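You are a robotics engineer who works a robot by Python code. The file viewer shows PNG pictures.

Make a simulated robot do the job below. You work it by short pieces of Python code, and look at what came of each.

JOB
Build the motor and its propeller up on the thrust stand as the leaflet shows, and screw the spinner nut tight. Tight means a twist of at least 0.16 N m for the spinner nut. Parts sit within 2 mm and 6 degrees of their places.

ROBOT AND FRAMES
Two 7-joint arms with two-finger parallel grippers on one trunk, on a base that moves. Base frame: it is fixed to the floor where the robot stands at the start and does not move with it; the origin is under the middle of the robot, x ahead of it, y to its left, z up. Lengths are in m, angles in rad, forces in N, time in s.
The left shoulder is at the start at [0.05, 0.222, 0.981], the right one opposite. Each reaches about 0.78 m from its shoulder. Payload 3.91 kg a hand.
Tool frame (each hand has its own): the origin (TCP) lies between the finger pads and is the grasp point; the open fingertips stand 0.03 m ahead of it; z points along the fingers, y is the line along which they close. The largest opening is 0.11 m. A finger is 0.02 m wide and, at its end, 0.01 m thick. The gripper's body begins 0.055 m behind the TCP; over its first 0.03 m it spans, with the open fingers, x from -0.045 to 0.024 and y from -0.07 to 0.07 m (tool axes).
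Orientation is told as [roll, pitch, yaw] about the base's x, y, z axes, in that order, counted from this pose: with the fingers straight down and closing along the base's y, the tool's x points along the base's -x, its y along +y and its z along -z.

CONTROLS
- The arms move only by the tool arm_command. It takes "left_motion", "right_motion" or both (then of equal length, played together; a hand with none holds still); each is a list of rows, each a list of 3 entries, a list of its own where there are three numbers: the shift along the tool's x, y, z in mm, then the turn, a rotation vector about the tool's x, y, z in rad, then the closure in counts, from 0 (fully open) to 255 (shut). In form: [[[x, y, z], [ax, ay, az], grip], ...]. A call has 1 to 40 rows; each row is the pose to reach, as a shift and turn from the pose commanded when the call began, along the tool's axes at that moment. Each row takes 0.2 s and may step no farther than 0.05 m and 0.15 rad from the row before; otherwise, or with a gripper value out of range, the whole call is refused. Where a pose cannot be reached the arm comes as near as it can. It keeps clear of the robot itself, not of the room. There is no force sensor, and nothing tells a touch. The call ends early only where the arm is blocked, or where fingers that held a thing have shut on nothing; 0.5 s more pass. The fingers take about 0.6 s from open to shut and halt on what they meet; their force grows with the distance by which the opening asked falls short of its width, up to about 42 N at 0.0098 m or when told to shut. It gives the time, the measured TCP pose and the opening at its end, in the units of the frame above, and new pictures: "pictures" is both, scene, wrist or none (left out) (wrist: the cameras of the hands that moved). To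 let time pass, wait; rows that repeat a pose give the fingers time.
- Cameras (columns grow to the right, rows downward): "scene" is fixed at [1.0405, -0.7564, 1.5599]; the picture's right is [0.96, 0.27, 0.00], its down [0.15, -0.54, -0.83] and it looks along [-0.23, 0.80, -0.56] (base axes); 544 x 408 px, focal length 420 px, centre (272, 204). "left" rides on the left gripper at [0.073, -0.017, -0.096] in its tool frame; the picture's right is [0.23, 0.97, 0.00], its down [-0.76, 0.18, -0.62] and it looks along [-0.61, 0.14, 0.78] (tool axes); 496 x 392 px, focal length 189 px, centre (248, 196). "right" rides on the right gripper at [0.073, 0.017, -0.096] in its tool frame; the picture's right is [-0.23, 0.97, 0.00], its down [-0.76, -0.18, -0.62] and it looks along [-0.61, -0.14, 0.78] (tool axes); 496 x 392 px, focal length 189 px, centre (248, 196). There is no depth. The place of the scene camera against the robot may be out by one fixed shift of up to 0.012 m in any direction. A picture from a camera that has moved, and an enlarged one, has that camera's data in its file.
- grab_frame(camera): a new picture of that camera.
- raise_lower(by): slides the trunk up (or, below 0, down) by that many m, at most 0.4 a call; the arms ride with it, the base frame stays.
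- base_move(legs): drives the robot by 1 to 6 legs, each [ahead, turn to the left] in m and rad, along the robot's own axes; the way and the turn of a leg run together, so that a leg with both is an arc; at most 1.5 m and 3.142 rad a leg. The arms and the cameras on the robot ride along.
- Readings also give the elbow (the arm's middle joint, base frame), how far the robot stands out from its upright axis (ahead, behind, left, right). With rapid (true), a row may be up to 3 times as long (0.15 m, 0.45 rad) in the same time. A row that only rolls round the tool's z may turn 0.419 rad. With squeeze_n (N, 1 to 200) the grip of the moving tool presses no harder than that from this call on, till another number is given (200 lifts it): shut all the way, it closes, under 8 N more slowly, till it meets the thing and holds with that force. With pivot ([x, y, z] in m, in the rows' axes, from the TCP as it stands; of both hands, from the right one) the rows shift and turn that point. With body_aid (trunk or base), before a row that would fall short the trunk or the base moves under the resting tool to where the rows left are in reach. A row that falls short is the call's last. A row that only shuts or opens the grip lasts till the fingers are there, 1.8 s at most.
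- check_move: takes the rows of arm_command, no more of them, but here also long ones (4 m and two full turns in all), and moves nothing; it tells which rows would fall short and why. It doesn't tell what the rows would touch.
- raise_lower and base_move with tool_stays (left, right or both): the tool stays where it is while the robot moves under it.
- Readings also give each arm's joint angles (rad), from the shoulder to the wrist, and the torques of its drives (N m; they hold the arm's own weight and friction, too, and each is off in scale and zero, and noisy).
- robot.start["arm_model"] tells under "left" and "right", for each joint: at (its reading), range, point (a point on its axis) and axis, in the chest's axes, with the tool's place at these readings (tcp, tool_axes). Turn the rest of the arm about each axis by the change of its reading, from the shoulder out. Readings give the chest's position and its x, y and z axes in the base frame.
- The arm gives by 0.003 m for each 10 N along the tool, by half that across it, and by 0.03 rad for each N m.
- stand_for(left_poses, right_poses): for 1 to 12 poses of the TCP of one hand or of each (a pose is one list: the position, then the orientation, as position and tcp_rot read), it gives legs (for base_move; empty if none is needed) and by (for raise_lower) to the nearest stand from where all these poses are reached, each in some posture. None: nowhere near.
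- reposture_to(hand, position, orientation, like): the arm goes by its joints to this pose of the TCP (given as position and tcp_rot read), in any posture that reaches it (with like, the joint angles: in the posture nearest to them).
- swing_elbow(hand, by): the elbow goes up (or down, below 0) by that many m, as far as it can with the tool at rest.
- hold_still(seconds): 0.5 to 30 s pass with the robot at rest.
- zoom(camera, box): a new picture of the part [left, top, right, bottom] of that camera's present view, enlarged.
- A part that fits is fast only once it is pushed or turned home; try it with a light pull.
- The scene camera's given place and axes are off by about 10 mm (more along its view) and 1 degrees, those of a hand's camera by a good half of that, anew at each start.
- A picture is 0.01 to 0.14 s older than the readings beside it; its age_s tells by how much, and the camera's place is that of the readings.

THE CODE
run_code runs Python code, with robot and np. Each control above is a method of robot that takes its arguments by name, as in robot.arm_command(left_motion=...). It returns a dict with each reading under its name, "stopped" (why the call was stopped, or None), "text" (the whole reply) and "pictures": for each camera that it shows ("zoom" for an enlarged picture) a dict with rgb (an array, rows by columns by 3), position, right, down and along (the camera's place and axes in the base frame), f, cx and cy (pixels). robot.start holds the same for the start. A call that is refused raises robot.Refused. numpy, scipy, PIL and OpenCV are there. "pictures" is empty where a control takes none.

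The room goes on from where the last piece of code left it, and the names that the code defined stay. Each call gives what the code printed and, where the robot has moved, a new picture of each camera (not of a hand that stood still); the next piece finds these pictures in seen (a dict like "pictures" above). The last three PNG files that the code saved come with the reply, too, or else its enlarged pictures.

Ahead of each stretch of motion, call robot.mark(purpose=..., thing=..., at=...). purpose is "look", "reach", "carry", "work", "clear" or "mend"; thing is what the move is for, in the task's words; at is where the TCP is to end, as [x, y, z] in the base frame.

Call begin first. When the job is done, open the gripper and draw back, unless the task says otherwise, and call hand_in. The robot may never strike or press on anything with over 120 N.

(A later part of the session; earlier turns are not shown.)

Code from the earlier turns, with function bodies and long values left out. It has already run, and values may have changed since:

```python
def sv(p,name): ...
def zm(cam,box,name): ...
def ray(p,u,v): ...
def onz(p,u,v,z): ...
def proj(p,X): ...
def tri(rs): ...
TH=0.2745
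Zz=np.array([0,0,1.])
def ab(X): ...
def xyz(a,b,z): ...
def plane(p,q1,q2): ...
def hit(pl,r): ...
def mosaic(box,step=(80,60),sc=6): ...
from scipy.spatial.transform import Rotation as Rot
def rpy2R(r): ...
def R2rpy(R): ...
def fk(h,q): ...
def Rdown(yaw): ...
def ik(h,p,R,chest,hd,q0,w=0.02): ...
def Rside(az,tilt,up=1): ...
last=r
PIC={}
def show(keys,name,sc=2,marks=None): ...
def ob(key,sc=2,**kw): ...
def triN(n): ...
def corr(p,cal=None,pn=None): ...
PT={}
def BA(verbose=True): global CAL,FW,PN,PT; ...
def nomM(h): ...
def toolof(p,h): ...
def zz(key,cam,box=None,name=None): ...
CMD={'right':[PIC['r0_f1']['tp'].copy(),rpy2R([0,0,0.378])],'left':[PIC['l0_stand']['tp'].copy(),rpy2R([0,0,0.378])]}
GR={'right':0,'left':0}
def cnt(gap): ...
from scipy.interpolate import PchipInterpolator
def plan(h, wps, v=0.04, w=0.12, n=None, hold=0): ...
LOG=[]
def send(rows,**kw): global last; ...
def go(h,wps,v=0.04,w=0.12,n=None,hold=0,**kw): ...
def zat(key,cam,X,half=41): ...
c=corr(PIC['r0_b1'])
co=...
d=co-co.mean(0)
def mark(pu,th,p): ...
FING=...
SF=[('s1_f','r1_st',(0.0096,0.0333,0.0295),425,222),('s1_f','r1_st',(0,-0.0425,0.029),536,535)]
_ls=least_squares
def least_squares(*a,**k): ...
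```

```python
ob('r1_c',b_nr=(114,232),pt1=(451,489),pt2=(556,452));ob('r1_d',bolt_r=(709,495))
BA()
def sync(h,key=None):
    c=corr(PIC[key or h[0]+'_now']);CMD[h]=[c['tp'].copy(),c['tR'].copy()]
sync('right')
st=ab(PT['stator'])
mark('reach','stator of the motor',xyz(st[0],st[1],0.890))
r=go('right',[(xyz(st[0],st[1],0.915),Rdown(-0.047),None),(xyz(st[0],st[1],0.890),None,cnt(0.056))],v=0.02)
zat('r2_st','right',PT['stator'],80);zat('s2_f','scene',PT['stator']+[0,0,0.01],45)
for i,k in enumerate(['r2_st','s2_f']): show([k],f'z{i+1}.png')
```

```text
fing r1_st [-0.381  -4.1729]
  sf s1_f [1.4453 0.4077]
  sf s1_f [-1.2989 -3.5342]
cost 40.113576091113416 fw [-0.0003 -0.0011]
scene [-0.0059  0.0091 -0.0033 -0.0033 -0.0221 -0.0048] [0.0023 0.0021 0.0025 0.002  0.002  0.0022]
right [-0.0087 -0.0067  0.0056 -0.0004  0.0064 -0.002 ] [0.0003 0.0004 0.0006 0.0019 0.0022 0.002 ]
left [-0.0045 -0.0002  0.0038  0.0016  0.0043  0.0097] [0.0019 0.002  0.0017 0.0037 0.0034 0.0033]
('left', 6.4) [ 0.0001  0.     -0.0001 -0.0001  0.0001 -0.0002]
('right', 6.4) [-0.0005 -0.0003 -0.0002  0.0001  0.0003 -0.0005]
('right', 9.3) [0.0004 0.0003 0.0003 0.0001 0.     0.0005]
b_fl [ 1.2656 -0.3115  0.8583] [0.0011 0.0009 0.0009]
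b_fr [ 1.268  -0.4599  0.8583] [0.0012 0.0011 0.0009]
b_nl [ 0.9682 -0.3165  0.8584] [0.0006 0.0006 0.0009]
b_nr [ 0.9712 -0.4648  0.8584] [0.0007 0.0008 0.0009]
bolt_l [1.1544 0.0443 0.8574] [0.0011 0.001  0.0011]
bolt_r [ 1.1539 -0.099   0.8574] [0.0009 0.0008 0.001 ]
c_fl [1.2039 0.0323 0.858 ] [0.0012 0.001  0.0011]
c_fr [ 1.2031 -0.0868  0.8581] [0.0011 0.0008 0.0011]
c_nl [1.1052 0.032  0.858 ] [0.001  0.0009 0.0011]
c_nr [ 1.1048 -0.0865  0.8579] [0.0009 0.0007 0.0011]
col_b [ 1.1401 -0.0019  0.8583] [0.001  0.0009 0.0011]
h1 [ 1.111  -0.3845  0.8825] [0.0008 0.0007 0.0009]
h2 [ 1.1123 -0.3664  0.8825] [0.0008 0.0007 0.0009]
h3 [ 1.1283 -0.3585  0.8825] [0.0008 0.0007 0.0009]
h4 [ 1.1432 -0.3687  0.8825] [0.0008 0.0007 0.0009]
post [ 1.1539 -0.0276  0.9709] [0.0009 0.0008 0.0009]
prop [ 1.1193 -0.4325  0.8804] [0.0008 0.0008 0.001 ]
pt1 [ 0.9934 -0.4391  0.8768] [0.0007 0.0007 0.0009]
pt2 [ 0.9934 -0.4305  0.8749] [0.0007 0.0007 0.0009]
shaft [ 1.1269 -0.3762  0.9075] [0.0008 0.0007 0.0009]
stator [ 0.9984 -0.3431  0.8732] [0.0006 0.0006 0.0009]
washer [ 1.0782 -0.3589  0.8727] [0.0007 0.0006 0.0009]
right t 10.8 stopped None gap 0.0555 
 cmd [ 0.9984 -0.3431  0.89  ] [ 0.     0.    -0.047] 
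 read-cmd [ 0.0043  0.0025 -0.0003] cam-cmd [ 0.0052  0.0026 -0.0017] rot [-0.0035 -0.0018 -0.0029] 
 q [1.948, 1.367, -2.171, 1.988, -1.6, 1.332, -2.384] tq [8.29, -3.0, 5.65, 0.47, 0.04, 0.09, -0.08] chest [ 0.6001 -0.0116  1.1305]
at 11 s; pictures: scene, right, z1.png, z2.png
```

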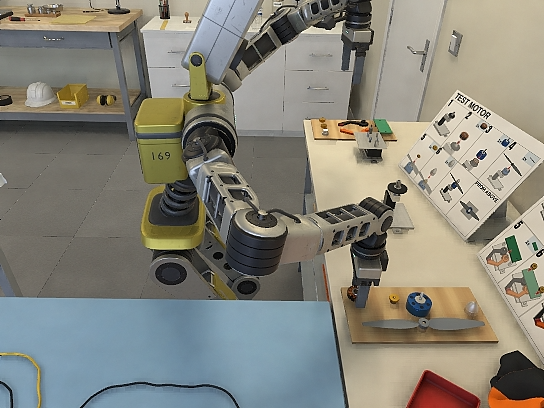

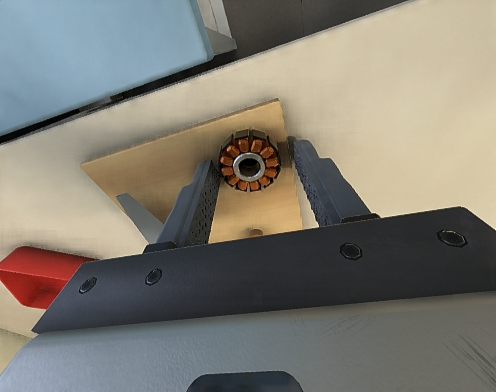

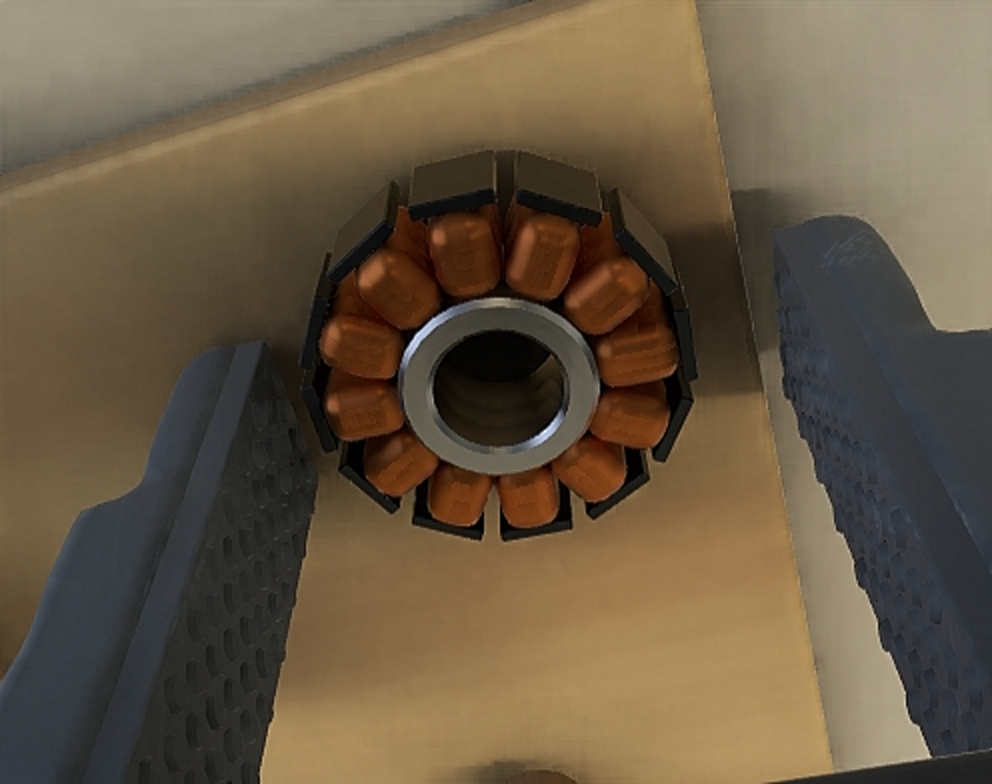

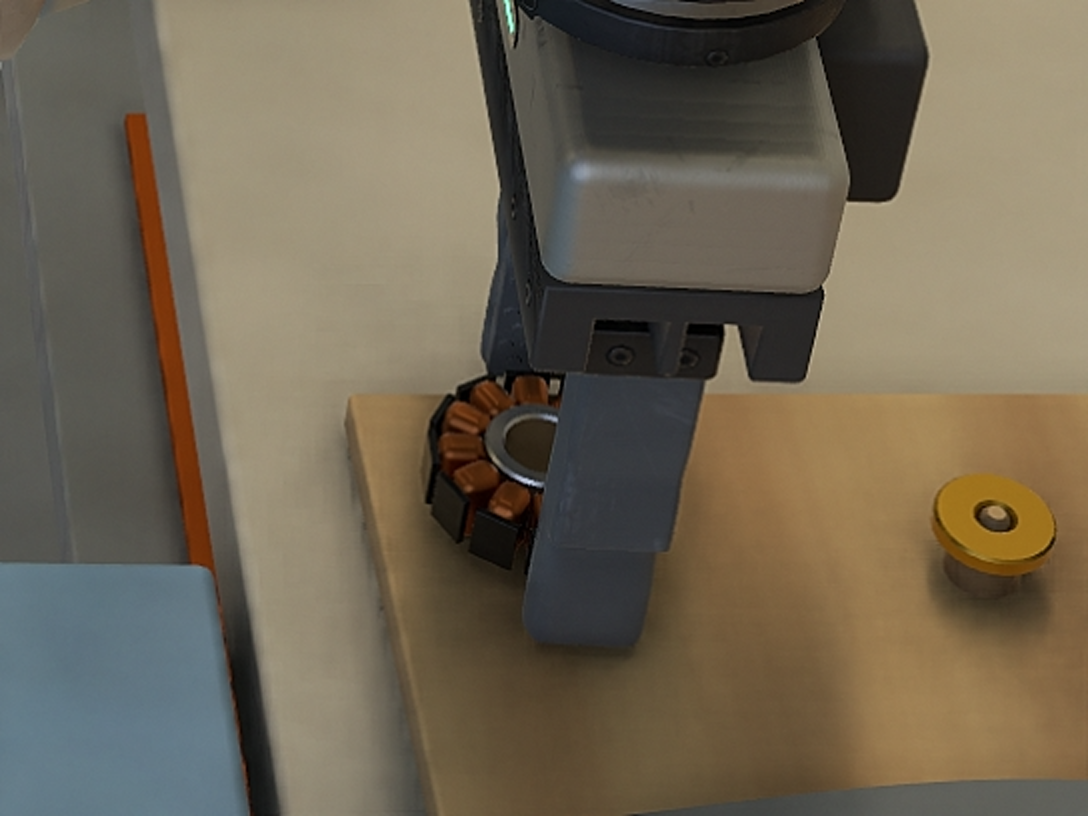

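```python
ob('r2_st',stator=(500,391))
zz('r2_c','right',[70,145,170,224]);zz('r2_d','right',[240,70,322,135])
for i,k in enumerate(['r2_c','r2_d']): show([k],f'z{i+1}.png')
for L in LOG:
    r=L[7];Rc=np.array(r['chest axes']).T;a,b,_=fk('right',r['right_joint angles']);print('fk',ab(Rc@a+r['chest position']),R2rpy(Rc@b),'read',ab(L[4]),r['right_tcp_rot'],'cam',ab(L[5]),R2rpy(L[6]))
```

```text
fk [ 0.9905 -0.3427  0.9457] [0.0011 0.0044 0.2286] read [ 0.9897 -0.3431  0.9461] [0.005, 0.003, 0.229] cam [ 0.9896 -0.3425  0.9459] [0.0043 0.004  0.2294]
fk [ 1.0034 -0.3413  0.8891] [-0.0044 -0.0019  0.2225] read [ 1.0027 -0.3407  0.8897] [-0.006, -0.001, 0.223] cam [ 1.0036 -0.3406  0.8883] [-0.0034 -0.0019  0.2246]
at 11 s; pictures: z1.png, z2.png
```

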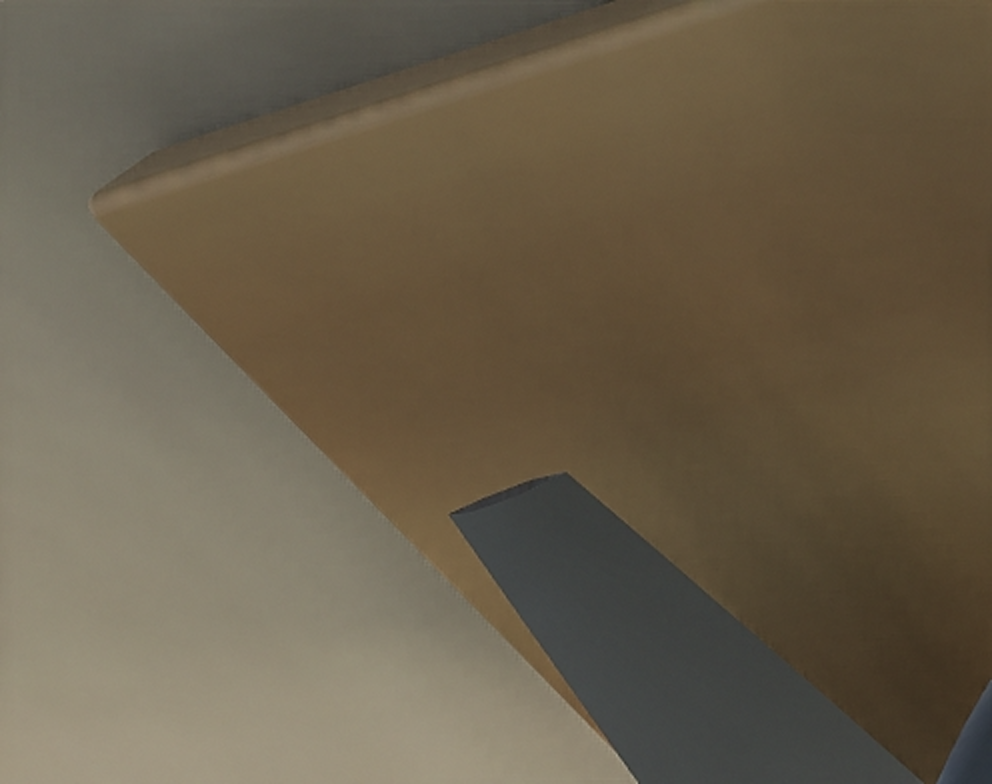

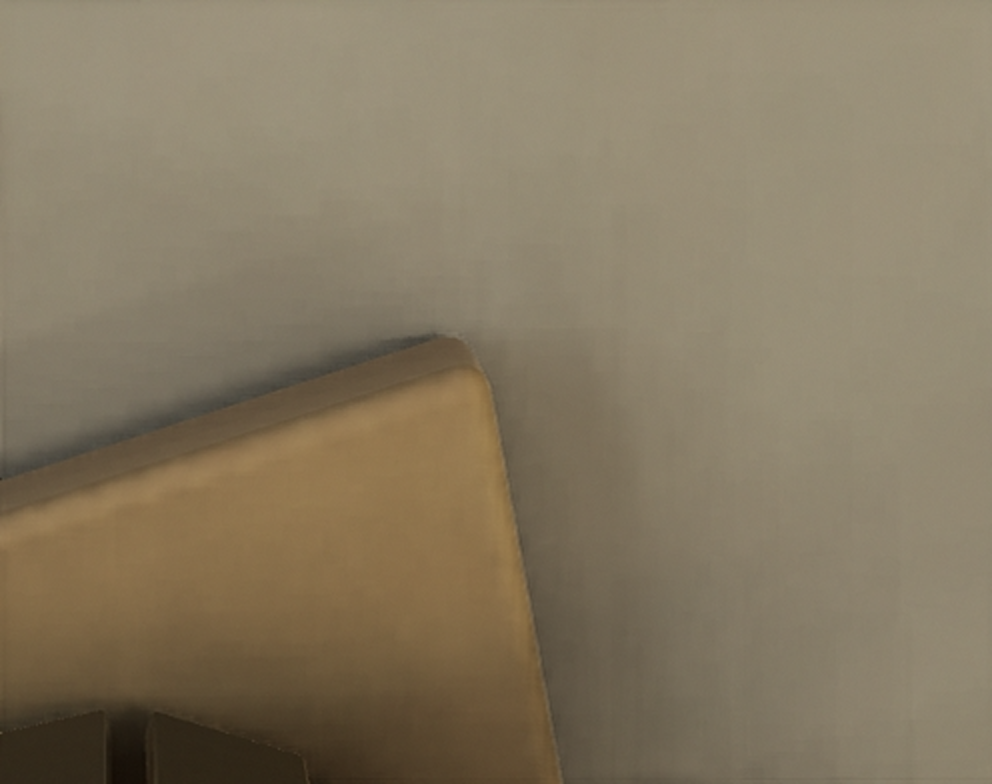

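```python
ob('r2_c',b_nr=(89,213),pt1=(450,516),pt2=(568,473));ob('r2_d',b_nl=(487,368))
SF+=[('s2_f','r2_st',(0,-0.0369,0.029),581,645)]
BA()
def intool(key,X):
    c=corr(PIC[key]);return c['tR'].T@(np.array(X)-c['tp'])
print(intool('r2_st',PT['stator']))
```

```text
res s_b1 b_nr [ 1.446 -0.433]
  fing r1_st [-0.4483 -4.1485]
  sf s1_f [1.3206 0.8631]
  sf s1_f [-1.5021 -3.1685]
  sf s2_f [-0.1095 -2.0913]
cost 44.62336695569143 fw [-0.0003 -0.0013]
scene [-0.0055  0.0087 -0.0037 -0.0026 -0.0222 -0.0045] [0.0023 0.0018 0.0023 0.0019 0.002  0.0022]
right [-0.0087 -0.0067  0.0054 -0.0006  0.0061 -0.0023] [0.0003 0.0003 0.0006 0.0017 0.002  0.002 ]
left [-0.0045  0.0001  0.0035  0.0014  0.004   0.0094] [0.0019 0.002  0.0016 0.0036 0.0034 0.0033]
('left', 6.4) [ 0.0001  0.     -0.0001 -0.0001  0.0001 -0.0002]
('right', 6.4) [-0.0004 -0.0002 -0.0003  0.0004  0.0003 -0.0005]
('right', 9.3) [ 0.0006  0.0005 -0.0001  0.0003 -0.      0.0006]
('right', 10.8) [-0.0002 -0.0003  0.0005 -0.0005  0.0001 -0.    ]
b_fl [ 1.266  -0.3112  0.8582] [0.0009 0.0008 0.0007]
b_fr [ 1.2683 -0.4597  0.8583] [0.001  0.0009 0.0007]
b_nl [ 0.9685 -0.3163  0.8583] [0.0004 0.0004 0.0007]
b_nr [ 0.9716 -0.4647  0.8582] [0.0006 0.0006 0.0007]
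bolt_l [1.1546 0.0447 0.8575] [0.001  0.0008 0.0009]
bolt_r [ 1.1542 -0.0987  0.8574] [0.0008 0.0007 0.0009]
c_fl [1.2041 0.0327 0.8581] [0.0011 0.0009 0.001 ]
c_fr [ 1.2034 -0.0865  0.8582] [0.0009 0.0007 0.0009]
c_nl [1.1054 0.0324 0.858 ] [0.0009 0.0008 0.0009]
c_nr [ 1.105  -0.0862  0.858 ] [0.0008 0.0006 0.0009]
col_b [ 1.1403 -0.0015  0.8584] [0.0009 0.0008 0.0009]
h1 [ 1.1113 -0.3843  0.8824] [0.0006 0.0006 0.0007]
h2 [ 1.1126 -0.3661  0.8824] [0.0006 0.0006 0.0007]
h3 [ 1.1286 -0.3583  0.8824] [0.0006 0.0006 0.0007]
h4 [ 1.1436 -0.3685  0.8824] [0.0007 0.0006 0.0007]
post [ 1.1541 -0.0272  0.971 ] [0.0009 0.0007 0.0009]
prop [ 1.1196 -0.4324  0.8803] [0.0007 0.0006 0.0008]
pt1 [ 0.9936 -0.439   0.8766] [0.0005 0.0005 0.0007]
pt2 [ 0.9937 -0.4304  0.8747] [0.0005 0.0005 0.0007]
shaft [ 1.1272 -0.376   0.9074] [0.0006 0.0006 0.0007]
stator [ 0.9986 -0.343   0.8731] [0.0005 0.0004 0.0007]
washer [ 1.0785 -0.3587  0.8727] [0.0006 0.0005 0.0007]
[ 0.0046 -0.0023  0.0156]
at 11 s; pictures: none, as the robot has not moved
```

```python
CMD['right']=[xyz(1.0020,-0.3415,0.8888),Rot.from_rotvec(xyz(-0.004,-0.002,-0.0025)).as_matrix()@Rdown(-0.047)]
rows=plan('right',[(xyz(0.9983,-0.3431,0.8895),Rdown(-0.047),cnt(0.05))],n=2)
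rows.append([rows[-1][0],rows[-1][1],255])
r=send({'right':rows})
zat('r3_st','right',PT['stator'],60);zat('s3_f','scene',PT['stator']+[0,0,0.01],45)
for i,k in enumerate(['r3_st','s3_f']): show([k],f'z{i+1}.png')
```

```text
right t 12.3 stopped None gap 0.0412 
 cmd [ 0.9983 -0.3431  0.8895] [ 0.     0.    -0.047] 
 read-cmd [0.0004 0.0011 0.001 ] cam-cmd [ 0.0006 -0.      0.0001] rot [-0.0029 -0.004  -0.0031] 
 q [1.953, 1.386, -2.169, 2.005, -1.607, 1.342, -2.382] tq [7.7, -3.47, 5.55, 0.4, 0.05, 0.04, -0.07] chest [ 0.6001 -0.0116  1.1305]
at 12 s; pictures: scene, right, z1.png, z2.png
```

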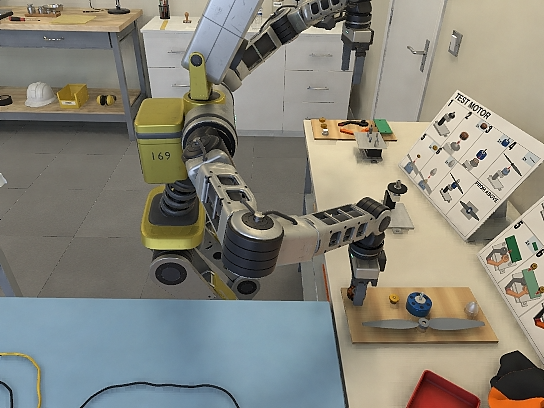

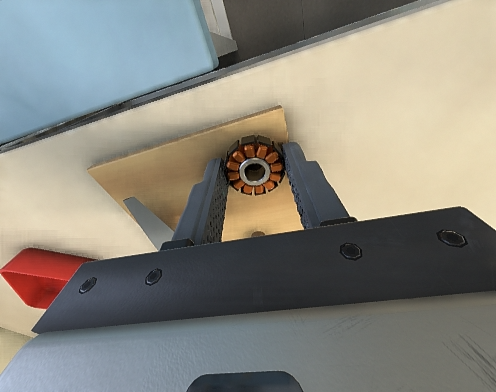

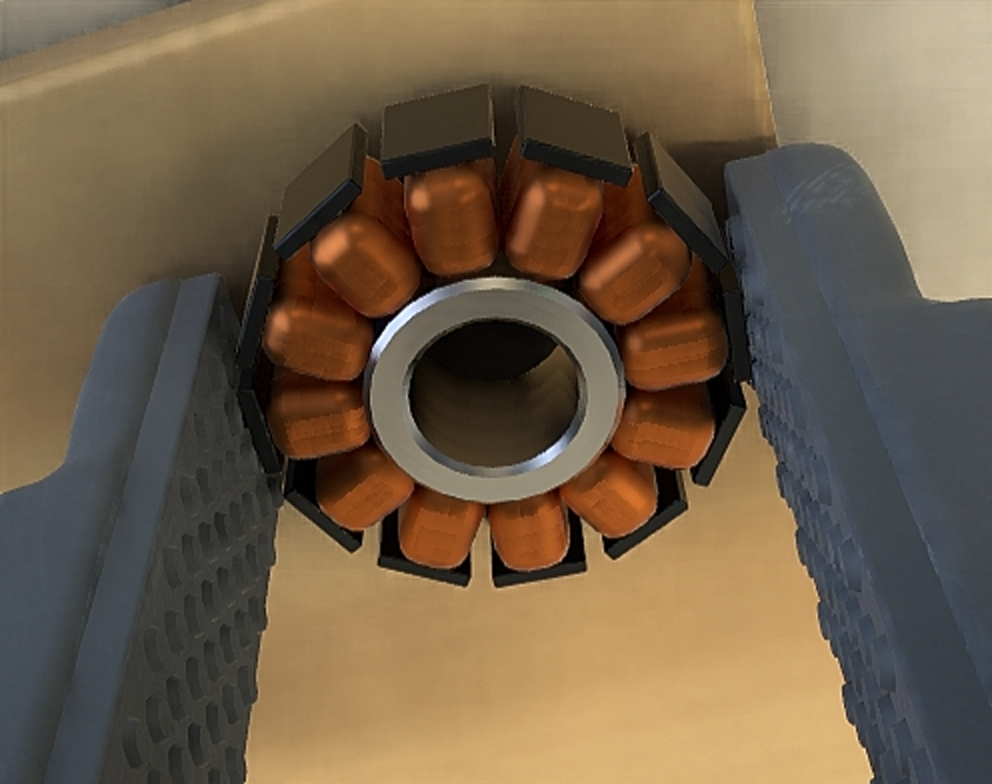

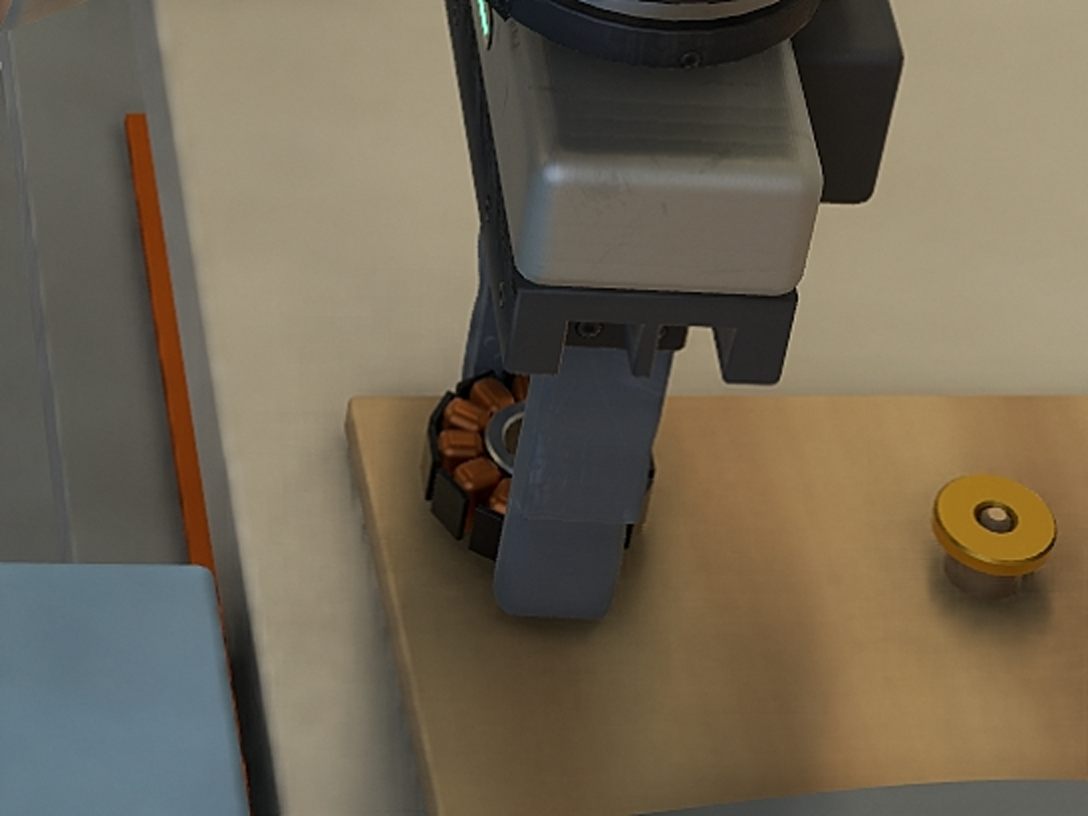

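```python
def px(key,u,v,z,sc=2): return onz(corr(PIC[key]),(u+.5)/sc,(v+.5)/sc,z)
def fitc(key,pts,z,sc=2):
    P=np.array([px(key,u,v,z,sc) for u,v in pts])[:,:2];A=np.c_[2*P,np.ones(len(P))];s=np.linalg.lstsq(A,(P**2).sum(1),rcond=None)[0]
    c=s[:2];rr=np.sqrt(s[2]+c@c);return np.r_[c,z],rr,np.abs(np.linalg.norm(P-c,axis=1)-rr).max()
X=px('r3_st',496,395,0.8731);print(ab(X),intool('r3_st',X),np.linalg.norm(px('r3_st',410,393,0.8731)-px('r3_st',580,393,0.8731)))
po=ab(PT['post'])
mark('carry','stator of the motor',xyz(po[0],po[1],0.982))
r=go('right',[(xyz(0.9985,-0.342,0.93),None,None),(xyz(1.05,-0.24,1.06),Rdown(-0.03),None),(xyz(1.135,-0.07,1.095),Rdown(0),None),(xyz(po[0],po[1],1.085),Rdown(0),None)])
zat('r4_p','right',PT['post'],60);zat('s4_f','scene',PT['post']+[0,0,0.04],45);zat('l4','left',PT['post']+[0,0,0.04],50)
for i,k in enumerate(['r4_p','s4_f','l4']): show([k],f'z{i+1}.png')
```

```text
[ 0.999  -0.3431  0.8731] [-0.      0.0001  0.0165] 0.013480119421482077
right t 14.1 stopped stopped in row 7 (right hand): the held thing left the tool; the commanded pose is now the measured one gap 0.0002 
 cmd [ 1.1541 -0.0272  1.085 ] [ 0.  0. -0.] 
 read-cmd [-0.1089 -0.2167 -0.0264] cam-cmd [-0.1094 -0.2178 -0.0292] rot [-0.0045 -0.0038 -0.0341] 
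 q [2.112, 1.012, -1.868, 1.824, -1.265, 1.665, -2.22] tq [10.77, -2.8, 6.01, -1.85, 0.02, -0.03, -0.1] chest [ 0.5999 -0.012   1.1305]
clock: 14.1
left_position: [0.9409, 0.4371, 1.2224]
left_tcp_rot: [-0.002, -0.001, 0.377]
left_finger_gap: 0.1099
left_joint angles: [2.143, 0.456, -1.487, 1.302, 2.014, -2.011, 0.972]
left_joint torques: [12.52, -0.98, 5.37, -0.9, 0.08, -0.08, -0.02]
left_elbow: [0.718, 0.5678, 1.2808]
right_position: [1.0722, 0.0485, 1.0586]
right_tcp_rot: [-0.004, -0.003, 0.24]
right_finger_gap: 0.0002
right_joint angles: [2.112, 1.012, -1.868, 1.824, -1.265, 1.665, -2.22]
right_joint torques: [10.77, -2.8, 6.01, -1.85, 0.02, -0.03, -0.1]
right_elbow: [0.9379, -0.2057, 1.213]
right joints allow a turn about the tool's z of: [5.411, -0.698]
trunk travel left (down, up): [-0.373, 0.11]
robot x, y, heading: [0.5814, 0.1534, 0.377]
stands out: [0.488, 0.293, 0.4, 0.533]
chest position: [0.5807, 0.1511, 1.1305]
chest axes: [[0.9295, 0.3688, 0.0002], [-0.3688, 0.9295, 0.0004], [0.0, -0.0004, 1.0]]
stopped in row 7 (right hand): the held thing left the tool; the commanded pose is now the measured one
at 14 s; pictures: scene, right, z1.png, z2.png, z3.png
```

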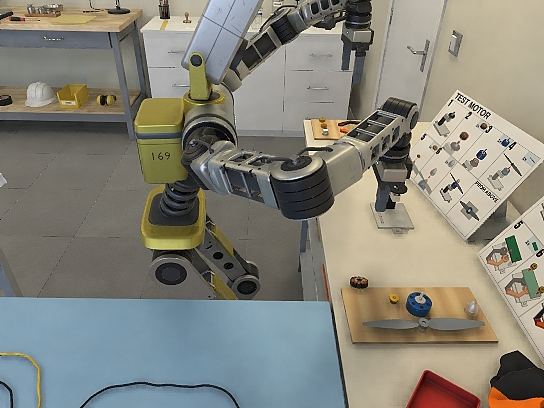

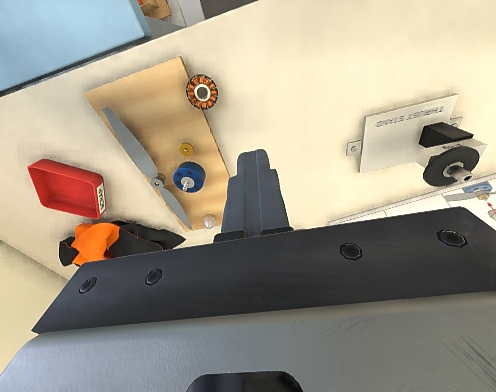

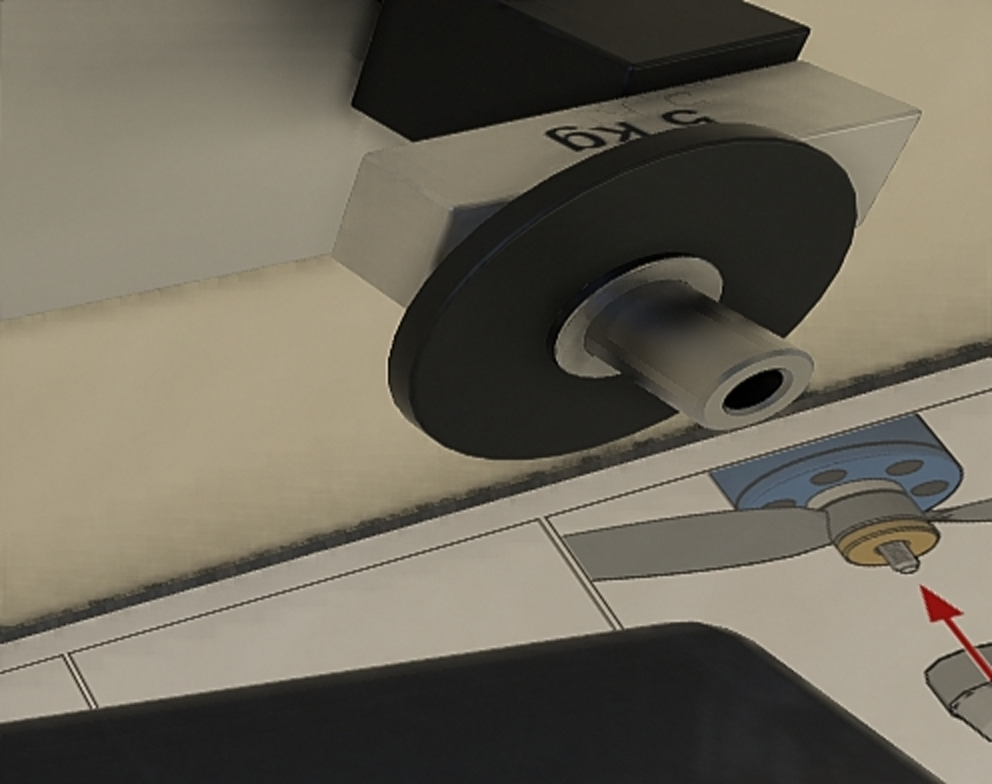

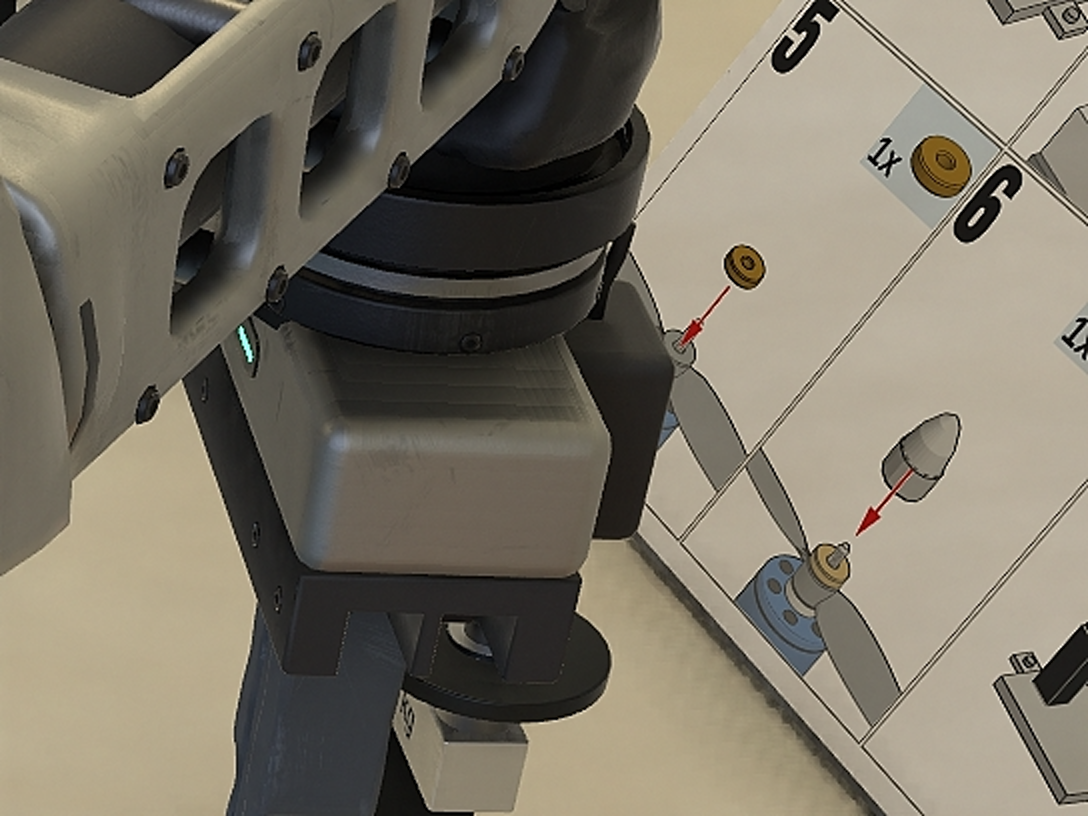

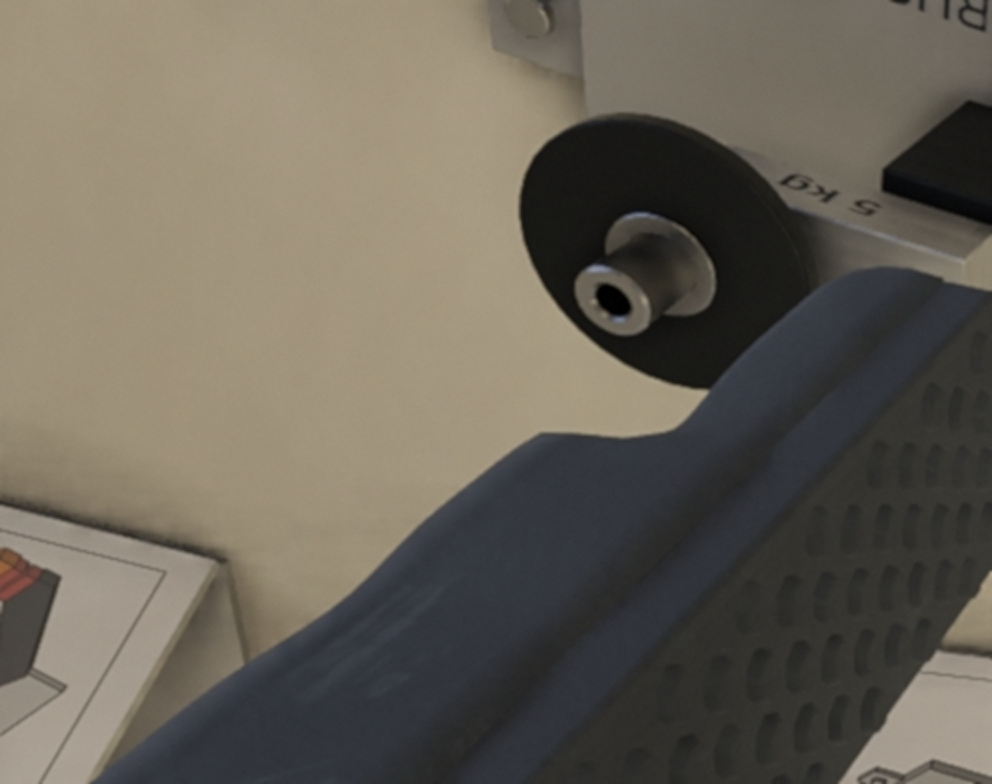

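```python
zz('r4_st','right',[160,55,242,120]);zz('s4_st','scene',[325,255,405,315]);zz('r4_f','right',[195,135,315,245])
for i,k in enumerate(['r4_st','s4_st','r4_f']): show([k],f'z{i+1}.png')
```

```text
at 14 s; pictures: z1.png, z2.png, z3.png
```

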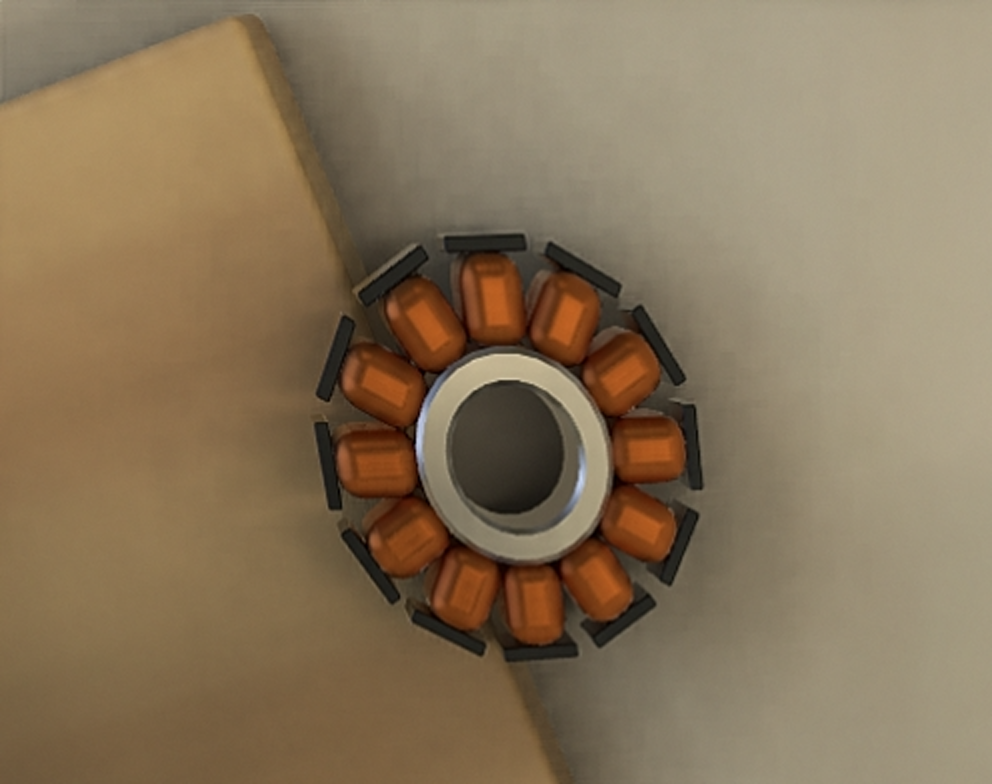

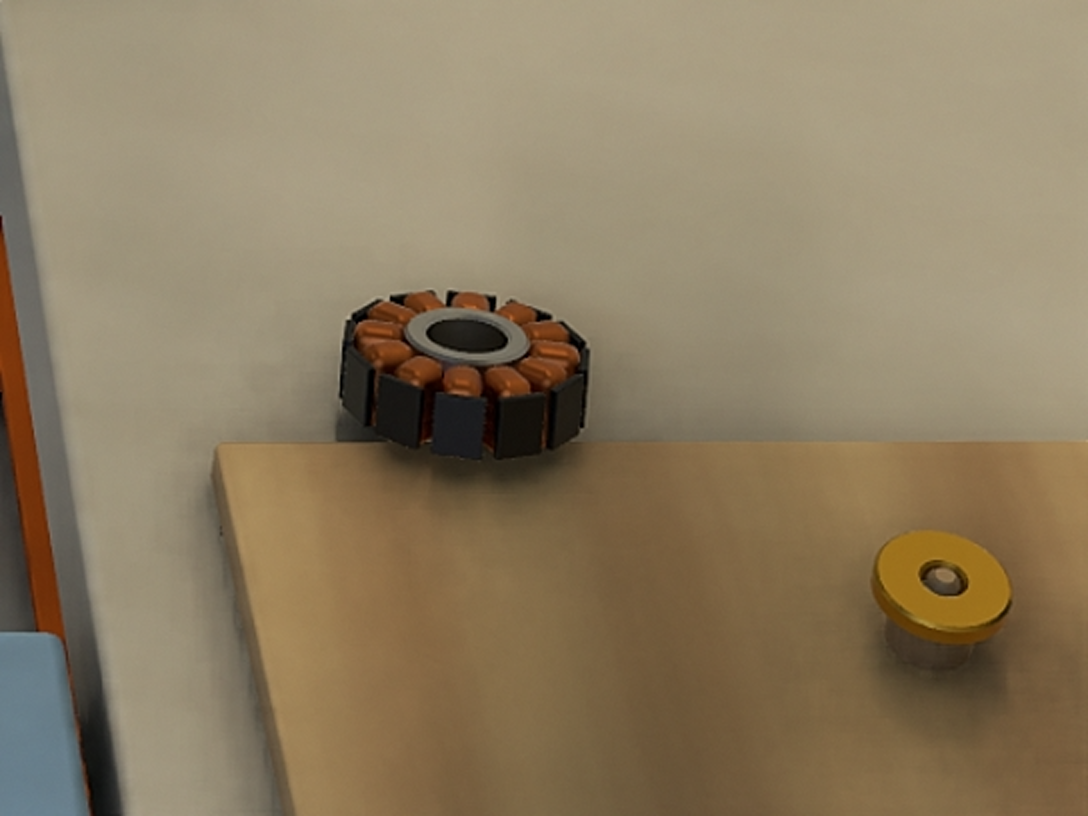

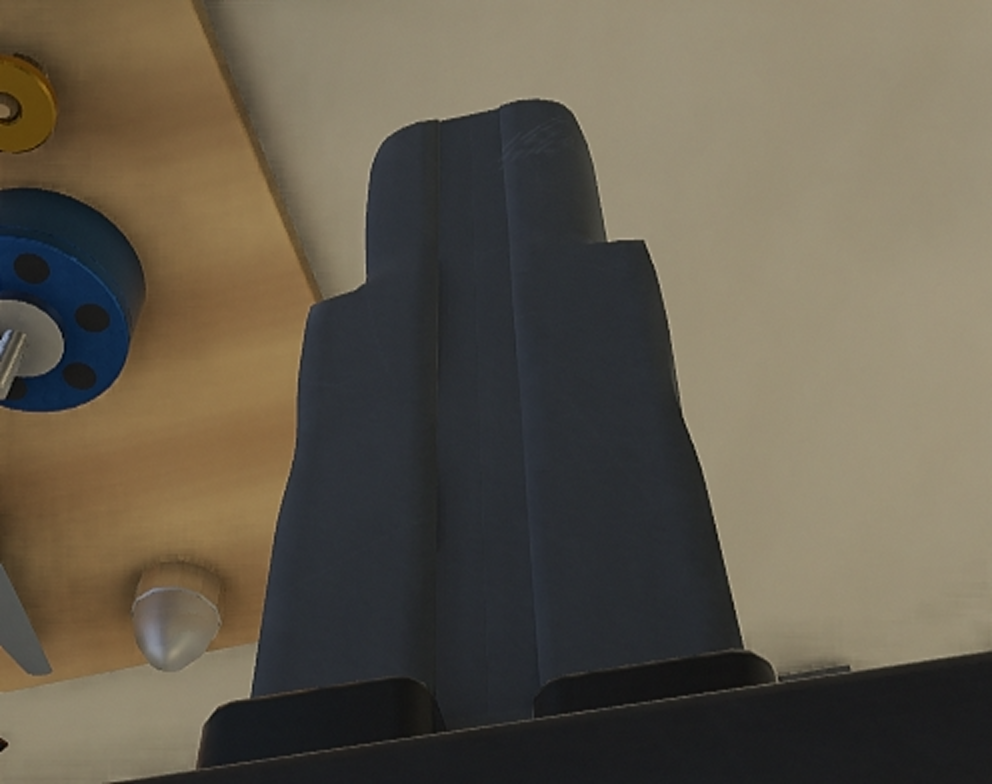

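```python
ob('r4_p',post=(758,390));ob('r4_st',b_nl=(238,16));ob('r4_f',h2=(31,268),h3=(92,318),h4=(79,376))
FING+=[('r4_f',1,1,0.0,469,114)]
BA()
T1={0:(485,242),1:(583,268),2:(659,345),3:(693,446),4:(680,545),5:(625,622),6:(541,653),7:(448,633),8:(371,565),9:(328,465),10:(336,358),11:(393,276)}
T2={9:(459,396),8:(523,395),7:(570,382),10:(400,384),11:(358,361),3:(471,294),2:(413,295),1:(365,311)}
c1=corr(PIC['r4_st']);c2=corr(PIC['s4_st'])
def f(x):
    R=Rot.from_rotvec(xyz(x[3],x[4],0)).as_matrix();r=[]
    for c,T in ((c1,T1),(c2,T2)):
        for i,(u,v) in T.items():
            an=x[5]-i*np.pi/6;r.append(proj(c,xyz(*x[:3])+R@xyz(x[6]*np.cos(an),x[6]*np.sin(an),x[7]))-((u+.5)/2,(v+.5)/2))
    r.append(2*(proj(c1,xyz(*x[:3]))-(514.5/2,456.5/2)));r.append(2*(proj(c2,xyz(*x[:3]))-(467.5/2,336.5/2)))
    return np.concatenate(r)
s=_ls(f,[1.005,-0.305,0.87,-0.3,0,2.85,0.02,0],x_scale=[.001,.001,.001,.05,.05,.05,.001,.001]);print(s.x,np.abs(s.fun).max(),np.degrees(s.x[5])%30);STP=s.x
zz('r4_b','right',[140,138,222,203]);zz('r4_n','right',[165,185,247,250])
for i,k in enumerate(['r4_b','r4_n']): show([k],f'z{i+1}.png')
```

```text
res s_b1 b_nr [ 1.4359 -0.3978]
  fing r1_st [-0.4727 -4.1885]
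  sf s1_f [1.2731 0.9042]
  sf s1_f [-1.4283 -3.0568]
  sf s2_f [-0.0672 -2.095 ]
cost 47.450032947215306 fw [-0.0003 -0.0013]
scene [-0.0058  0.0091 -0.0044 -0.0027 -0.0222 -0.0049] [0.0022 0.0017 0.0023 0.0018 0.0019 0.0021]
right [-0.0087 -0.0068  0.0054 -0.001   0.0059 -0.0021] [0.0003 0.0003 0.0005 0.0017 0.0019 0.0019]
left [-0.0047  0.0002  0.0041  0.0019  0.0039  0.0099] [0.0019 0.0019 0.0016 0.0036 0.0034 0.0032]
('left', 6.4) [ 0.0001  0.     -0.0001 -0.0001  0.0001 -0.0002]
('right', 6.4) [-0.0003 -0.0005 -0.0006  0.0002  0.0004 -0.0005]
('right', 9.3) [ 0.0006  0.0003 -0.0004 -0.0001  0.0001  0.0005]
('right', 10.8) [-0.0002 -0.0005  0.0002 -0.0004  0.0001 -0.    ]
('right', 14.1) [-0.0002  0.0005  0.0008  0.0006 -0.0002  0.0001]
b_fl [ 1.2659 -0.3114  0.8579] [0.0008 0.0007 0.0007]
b_fr [ 1.2681 -0.4599  0.858 ] [0.0009 0.0009 0.0007]
b_nl [ 0.9685 -0.3164  0.8581] [0.0004 0.0004 0.0007]
b_nr [ 0.9716 -0.4647  0.858 ] [0.0005 0.0006 0.0007]
bolt_l [1.1547 0.0445 0.8571] [0.0009 0.0008 0.0009]
bolt_r [ 1.1543 -0.0989  0.8571] [0.0008 0.0006 0.0008]
c_fl [1.2043 0.0325 0.8576] [0.001  0.0009 0.0009]
c_fr [ 1.2035 -0.0867  0.8578] [0.0009 0.0007 0.0009]
c_nl [1.1056 0.0322 0.8576] [0.0009 0.0008 0.0009]
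c_nr [ 1.1051 -0.0864  0.8576] [0.0007 0.0006 0.0009]
col_b [ 1.1404 -0.0017  0.858 ] [0.0009 0.0007 0.0009]
h1 [ 1.1112 -0.3845  0.8821] [0.0006 0.0005 0.0007]
h2 [ 1.1125 -0.3663  0.8821] [0.0006 0.0005 0.0007]
h3 [ 1.1286 -0.3585  0.8821] [0.0006 0.0005 0.0007]
h4 [ 1.1435 -0.3686  0.8821] [0.0006 0.0005 0.0007]
post [ 1.1543 -0.0275  0.9704] [0.0008 0.0007 0.0008]
prop [ 1.1196 -0.4325  0.88  ] [0.0006 0.0006 0.0008]
pt1 [ 0.9936 -0.4391  0.8763] [0.0005 0.0005 0.0007]
pt2 [ 0.9936 -0.4305  0.8745] [0.0005 0.0005 0.0007]
shaft [ 1.1271 -0.3762  0.9071] [0.0006 0.0005 0.0007]
stator [ 0.9986 -0.3432  0.8729] [0.0004 0.0004 0.0007]
washer [ 1.0784 -0.3588  0.8724] [0.0005 0.0005 0.0007]
[ 1.0118 -0.3025  0.8692 -0.3213 -0.0337  2.8917  0.0197 -0.0016] 1.5046936966100475 15.683892241117263
at 14 s; pictures: z1.png, z2.png
```

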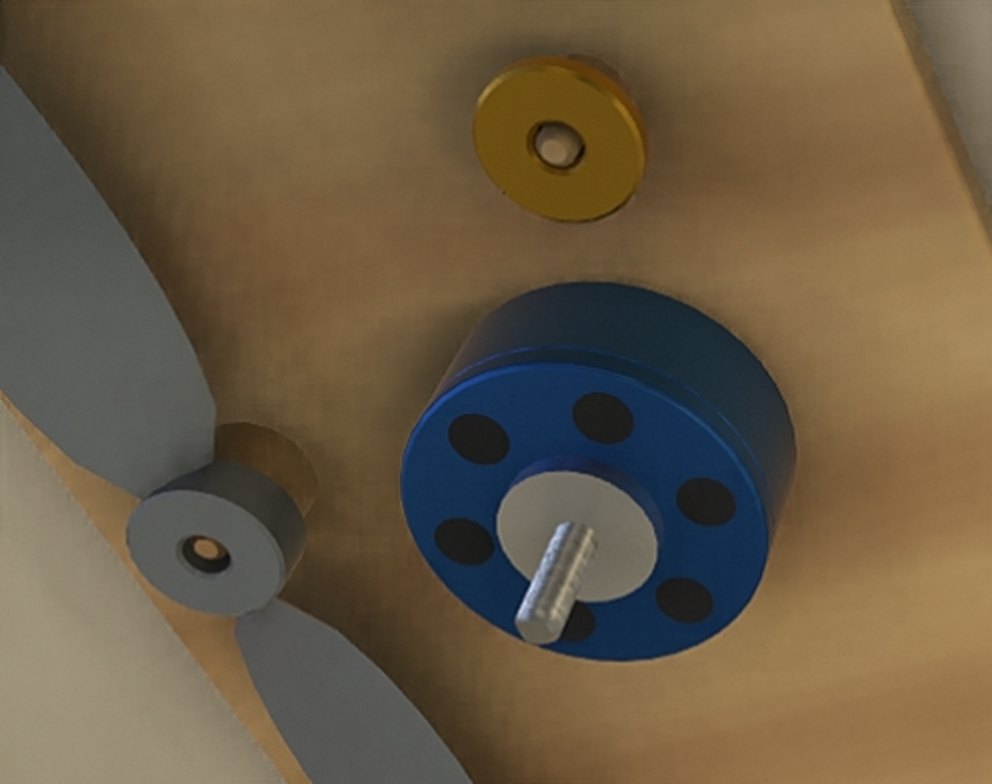

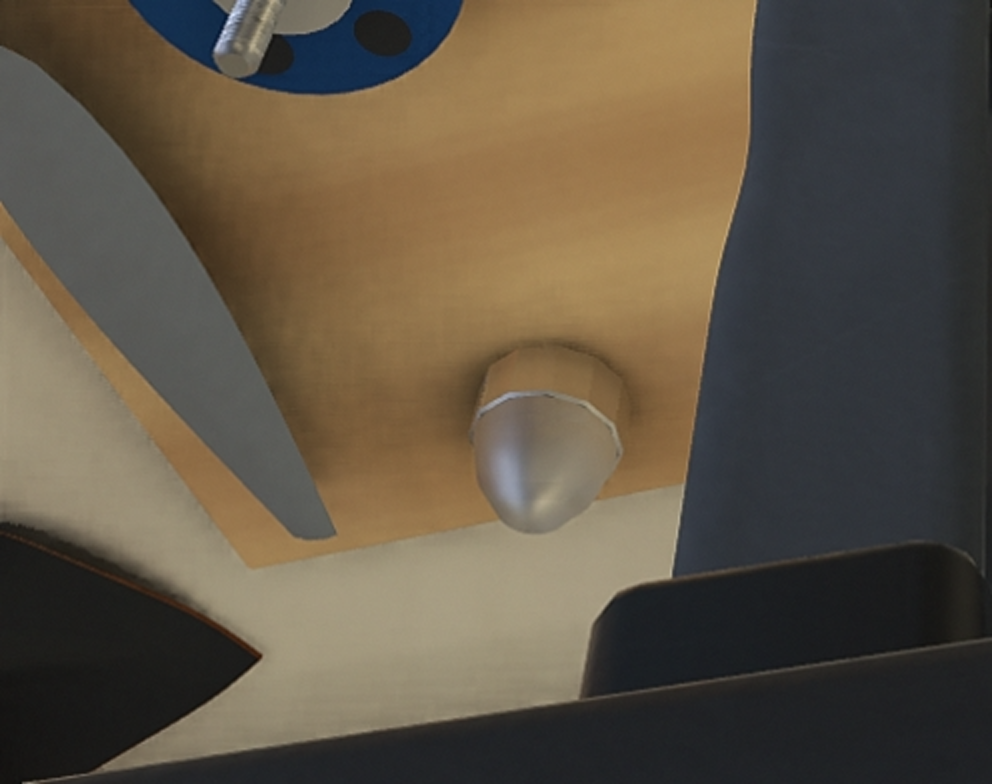

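```python
ob('r4_b',washer=(557,146),prop=(205,555),shaft=(539,627),h1=(479,438),h2=(602,417),h3=(706,501),h4=(684,599),h6=(464,541));ob('r4_n',b_fr=(252,570));ob('s_b1',h6=(898,301))
BA(False);sync('right','r4_st')
Rt=Rot.from_rotvec(xyz(STP[3],STP[4]*0.6,0)).as_matrix();ax=Rt@Zz;Rg=Rt@Rdown(np.radians(15.7-90));G=xyz(*STP[:3])+0.0178*ax
rows=plan('right',[(G+0.075*ax,Rg,cnt(0.06)),(G+0.022*ax,Rg,cnt(0.056))],w=0.13)
print(len(rows),robot.check_move(right_motion=rows)['text'])
mark('mend','stator of the motor',G)
r=send({'right':rows})
zat('r5_st','right',xyz(*STP[:3]),70);zat('s5_f','scene',G,45)
print(intool('r5_st',xyz(*STP[:3])),proj(corr(PIC['r5_st']),xyz(*STP[:3]))*2)
for i,k in enumerate(['r5_st','s5_f']): show([k],f'z{i+1}.png')
```

```text
20 every row is in reach
right t 18.6 stopped None gap 0.0561 
 cmd [ 1.011  -0.2899  0.907 ] [-0.0698 -0.3145 -1.2857] 
 read-cmd [-0.0006 -0.0006  0.0019] cam-cmd [ 0.0015 -0.0011  0.0014] rot [0.0028 0.0063 0.0024] 
 q [1.934, 1.042, -2.159, 2.049, -1.7, 1.52, -0.764] tq [10.86, -1.5, 5.51, 0.01, -0.05, 0.3, -0.07] chest [ 0.5995 -0.0107  1.1313]
[ 0.0017 -0.0009  0.0407] [498.7964 392.5584]
at 19 s; pictures: scene, right, z1.png, z2.png
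```

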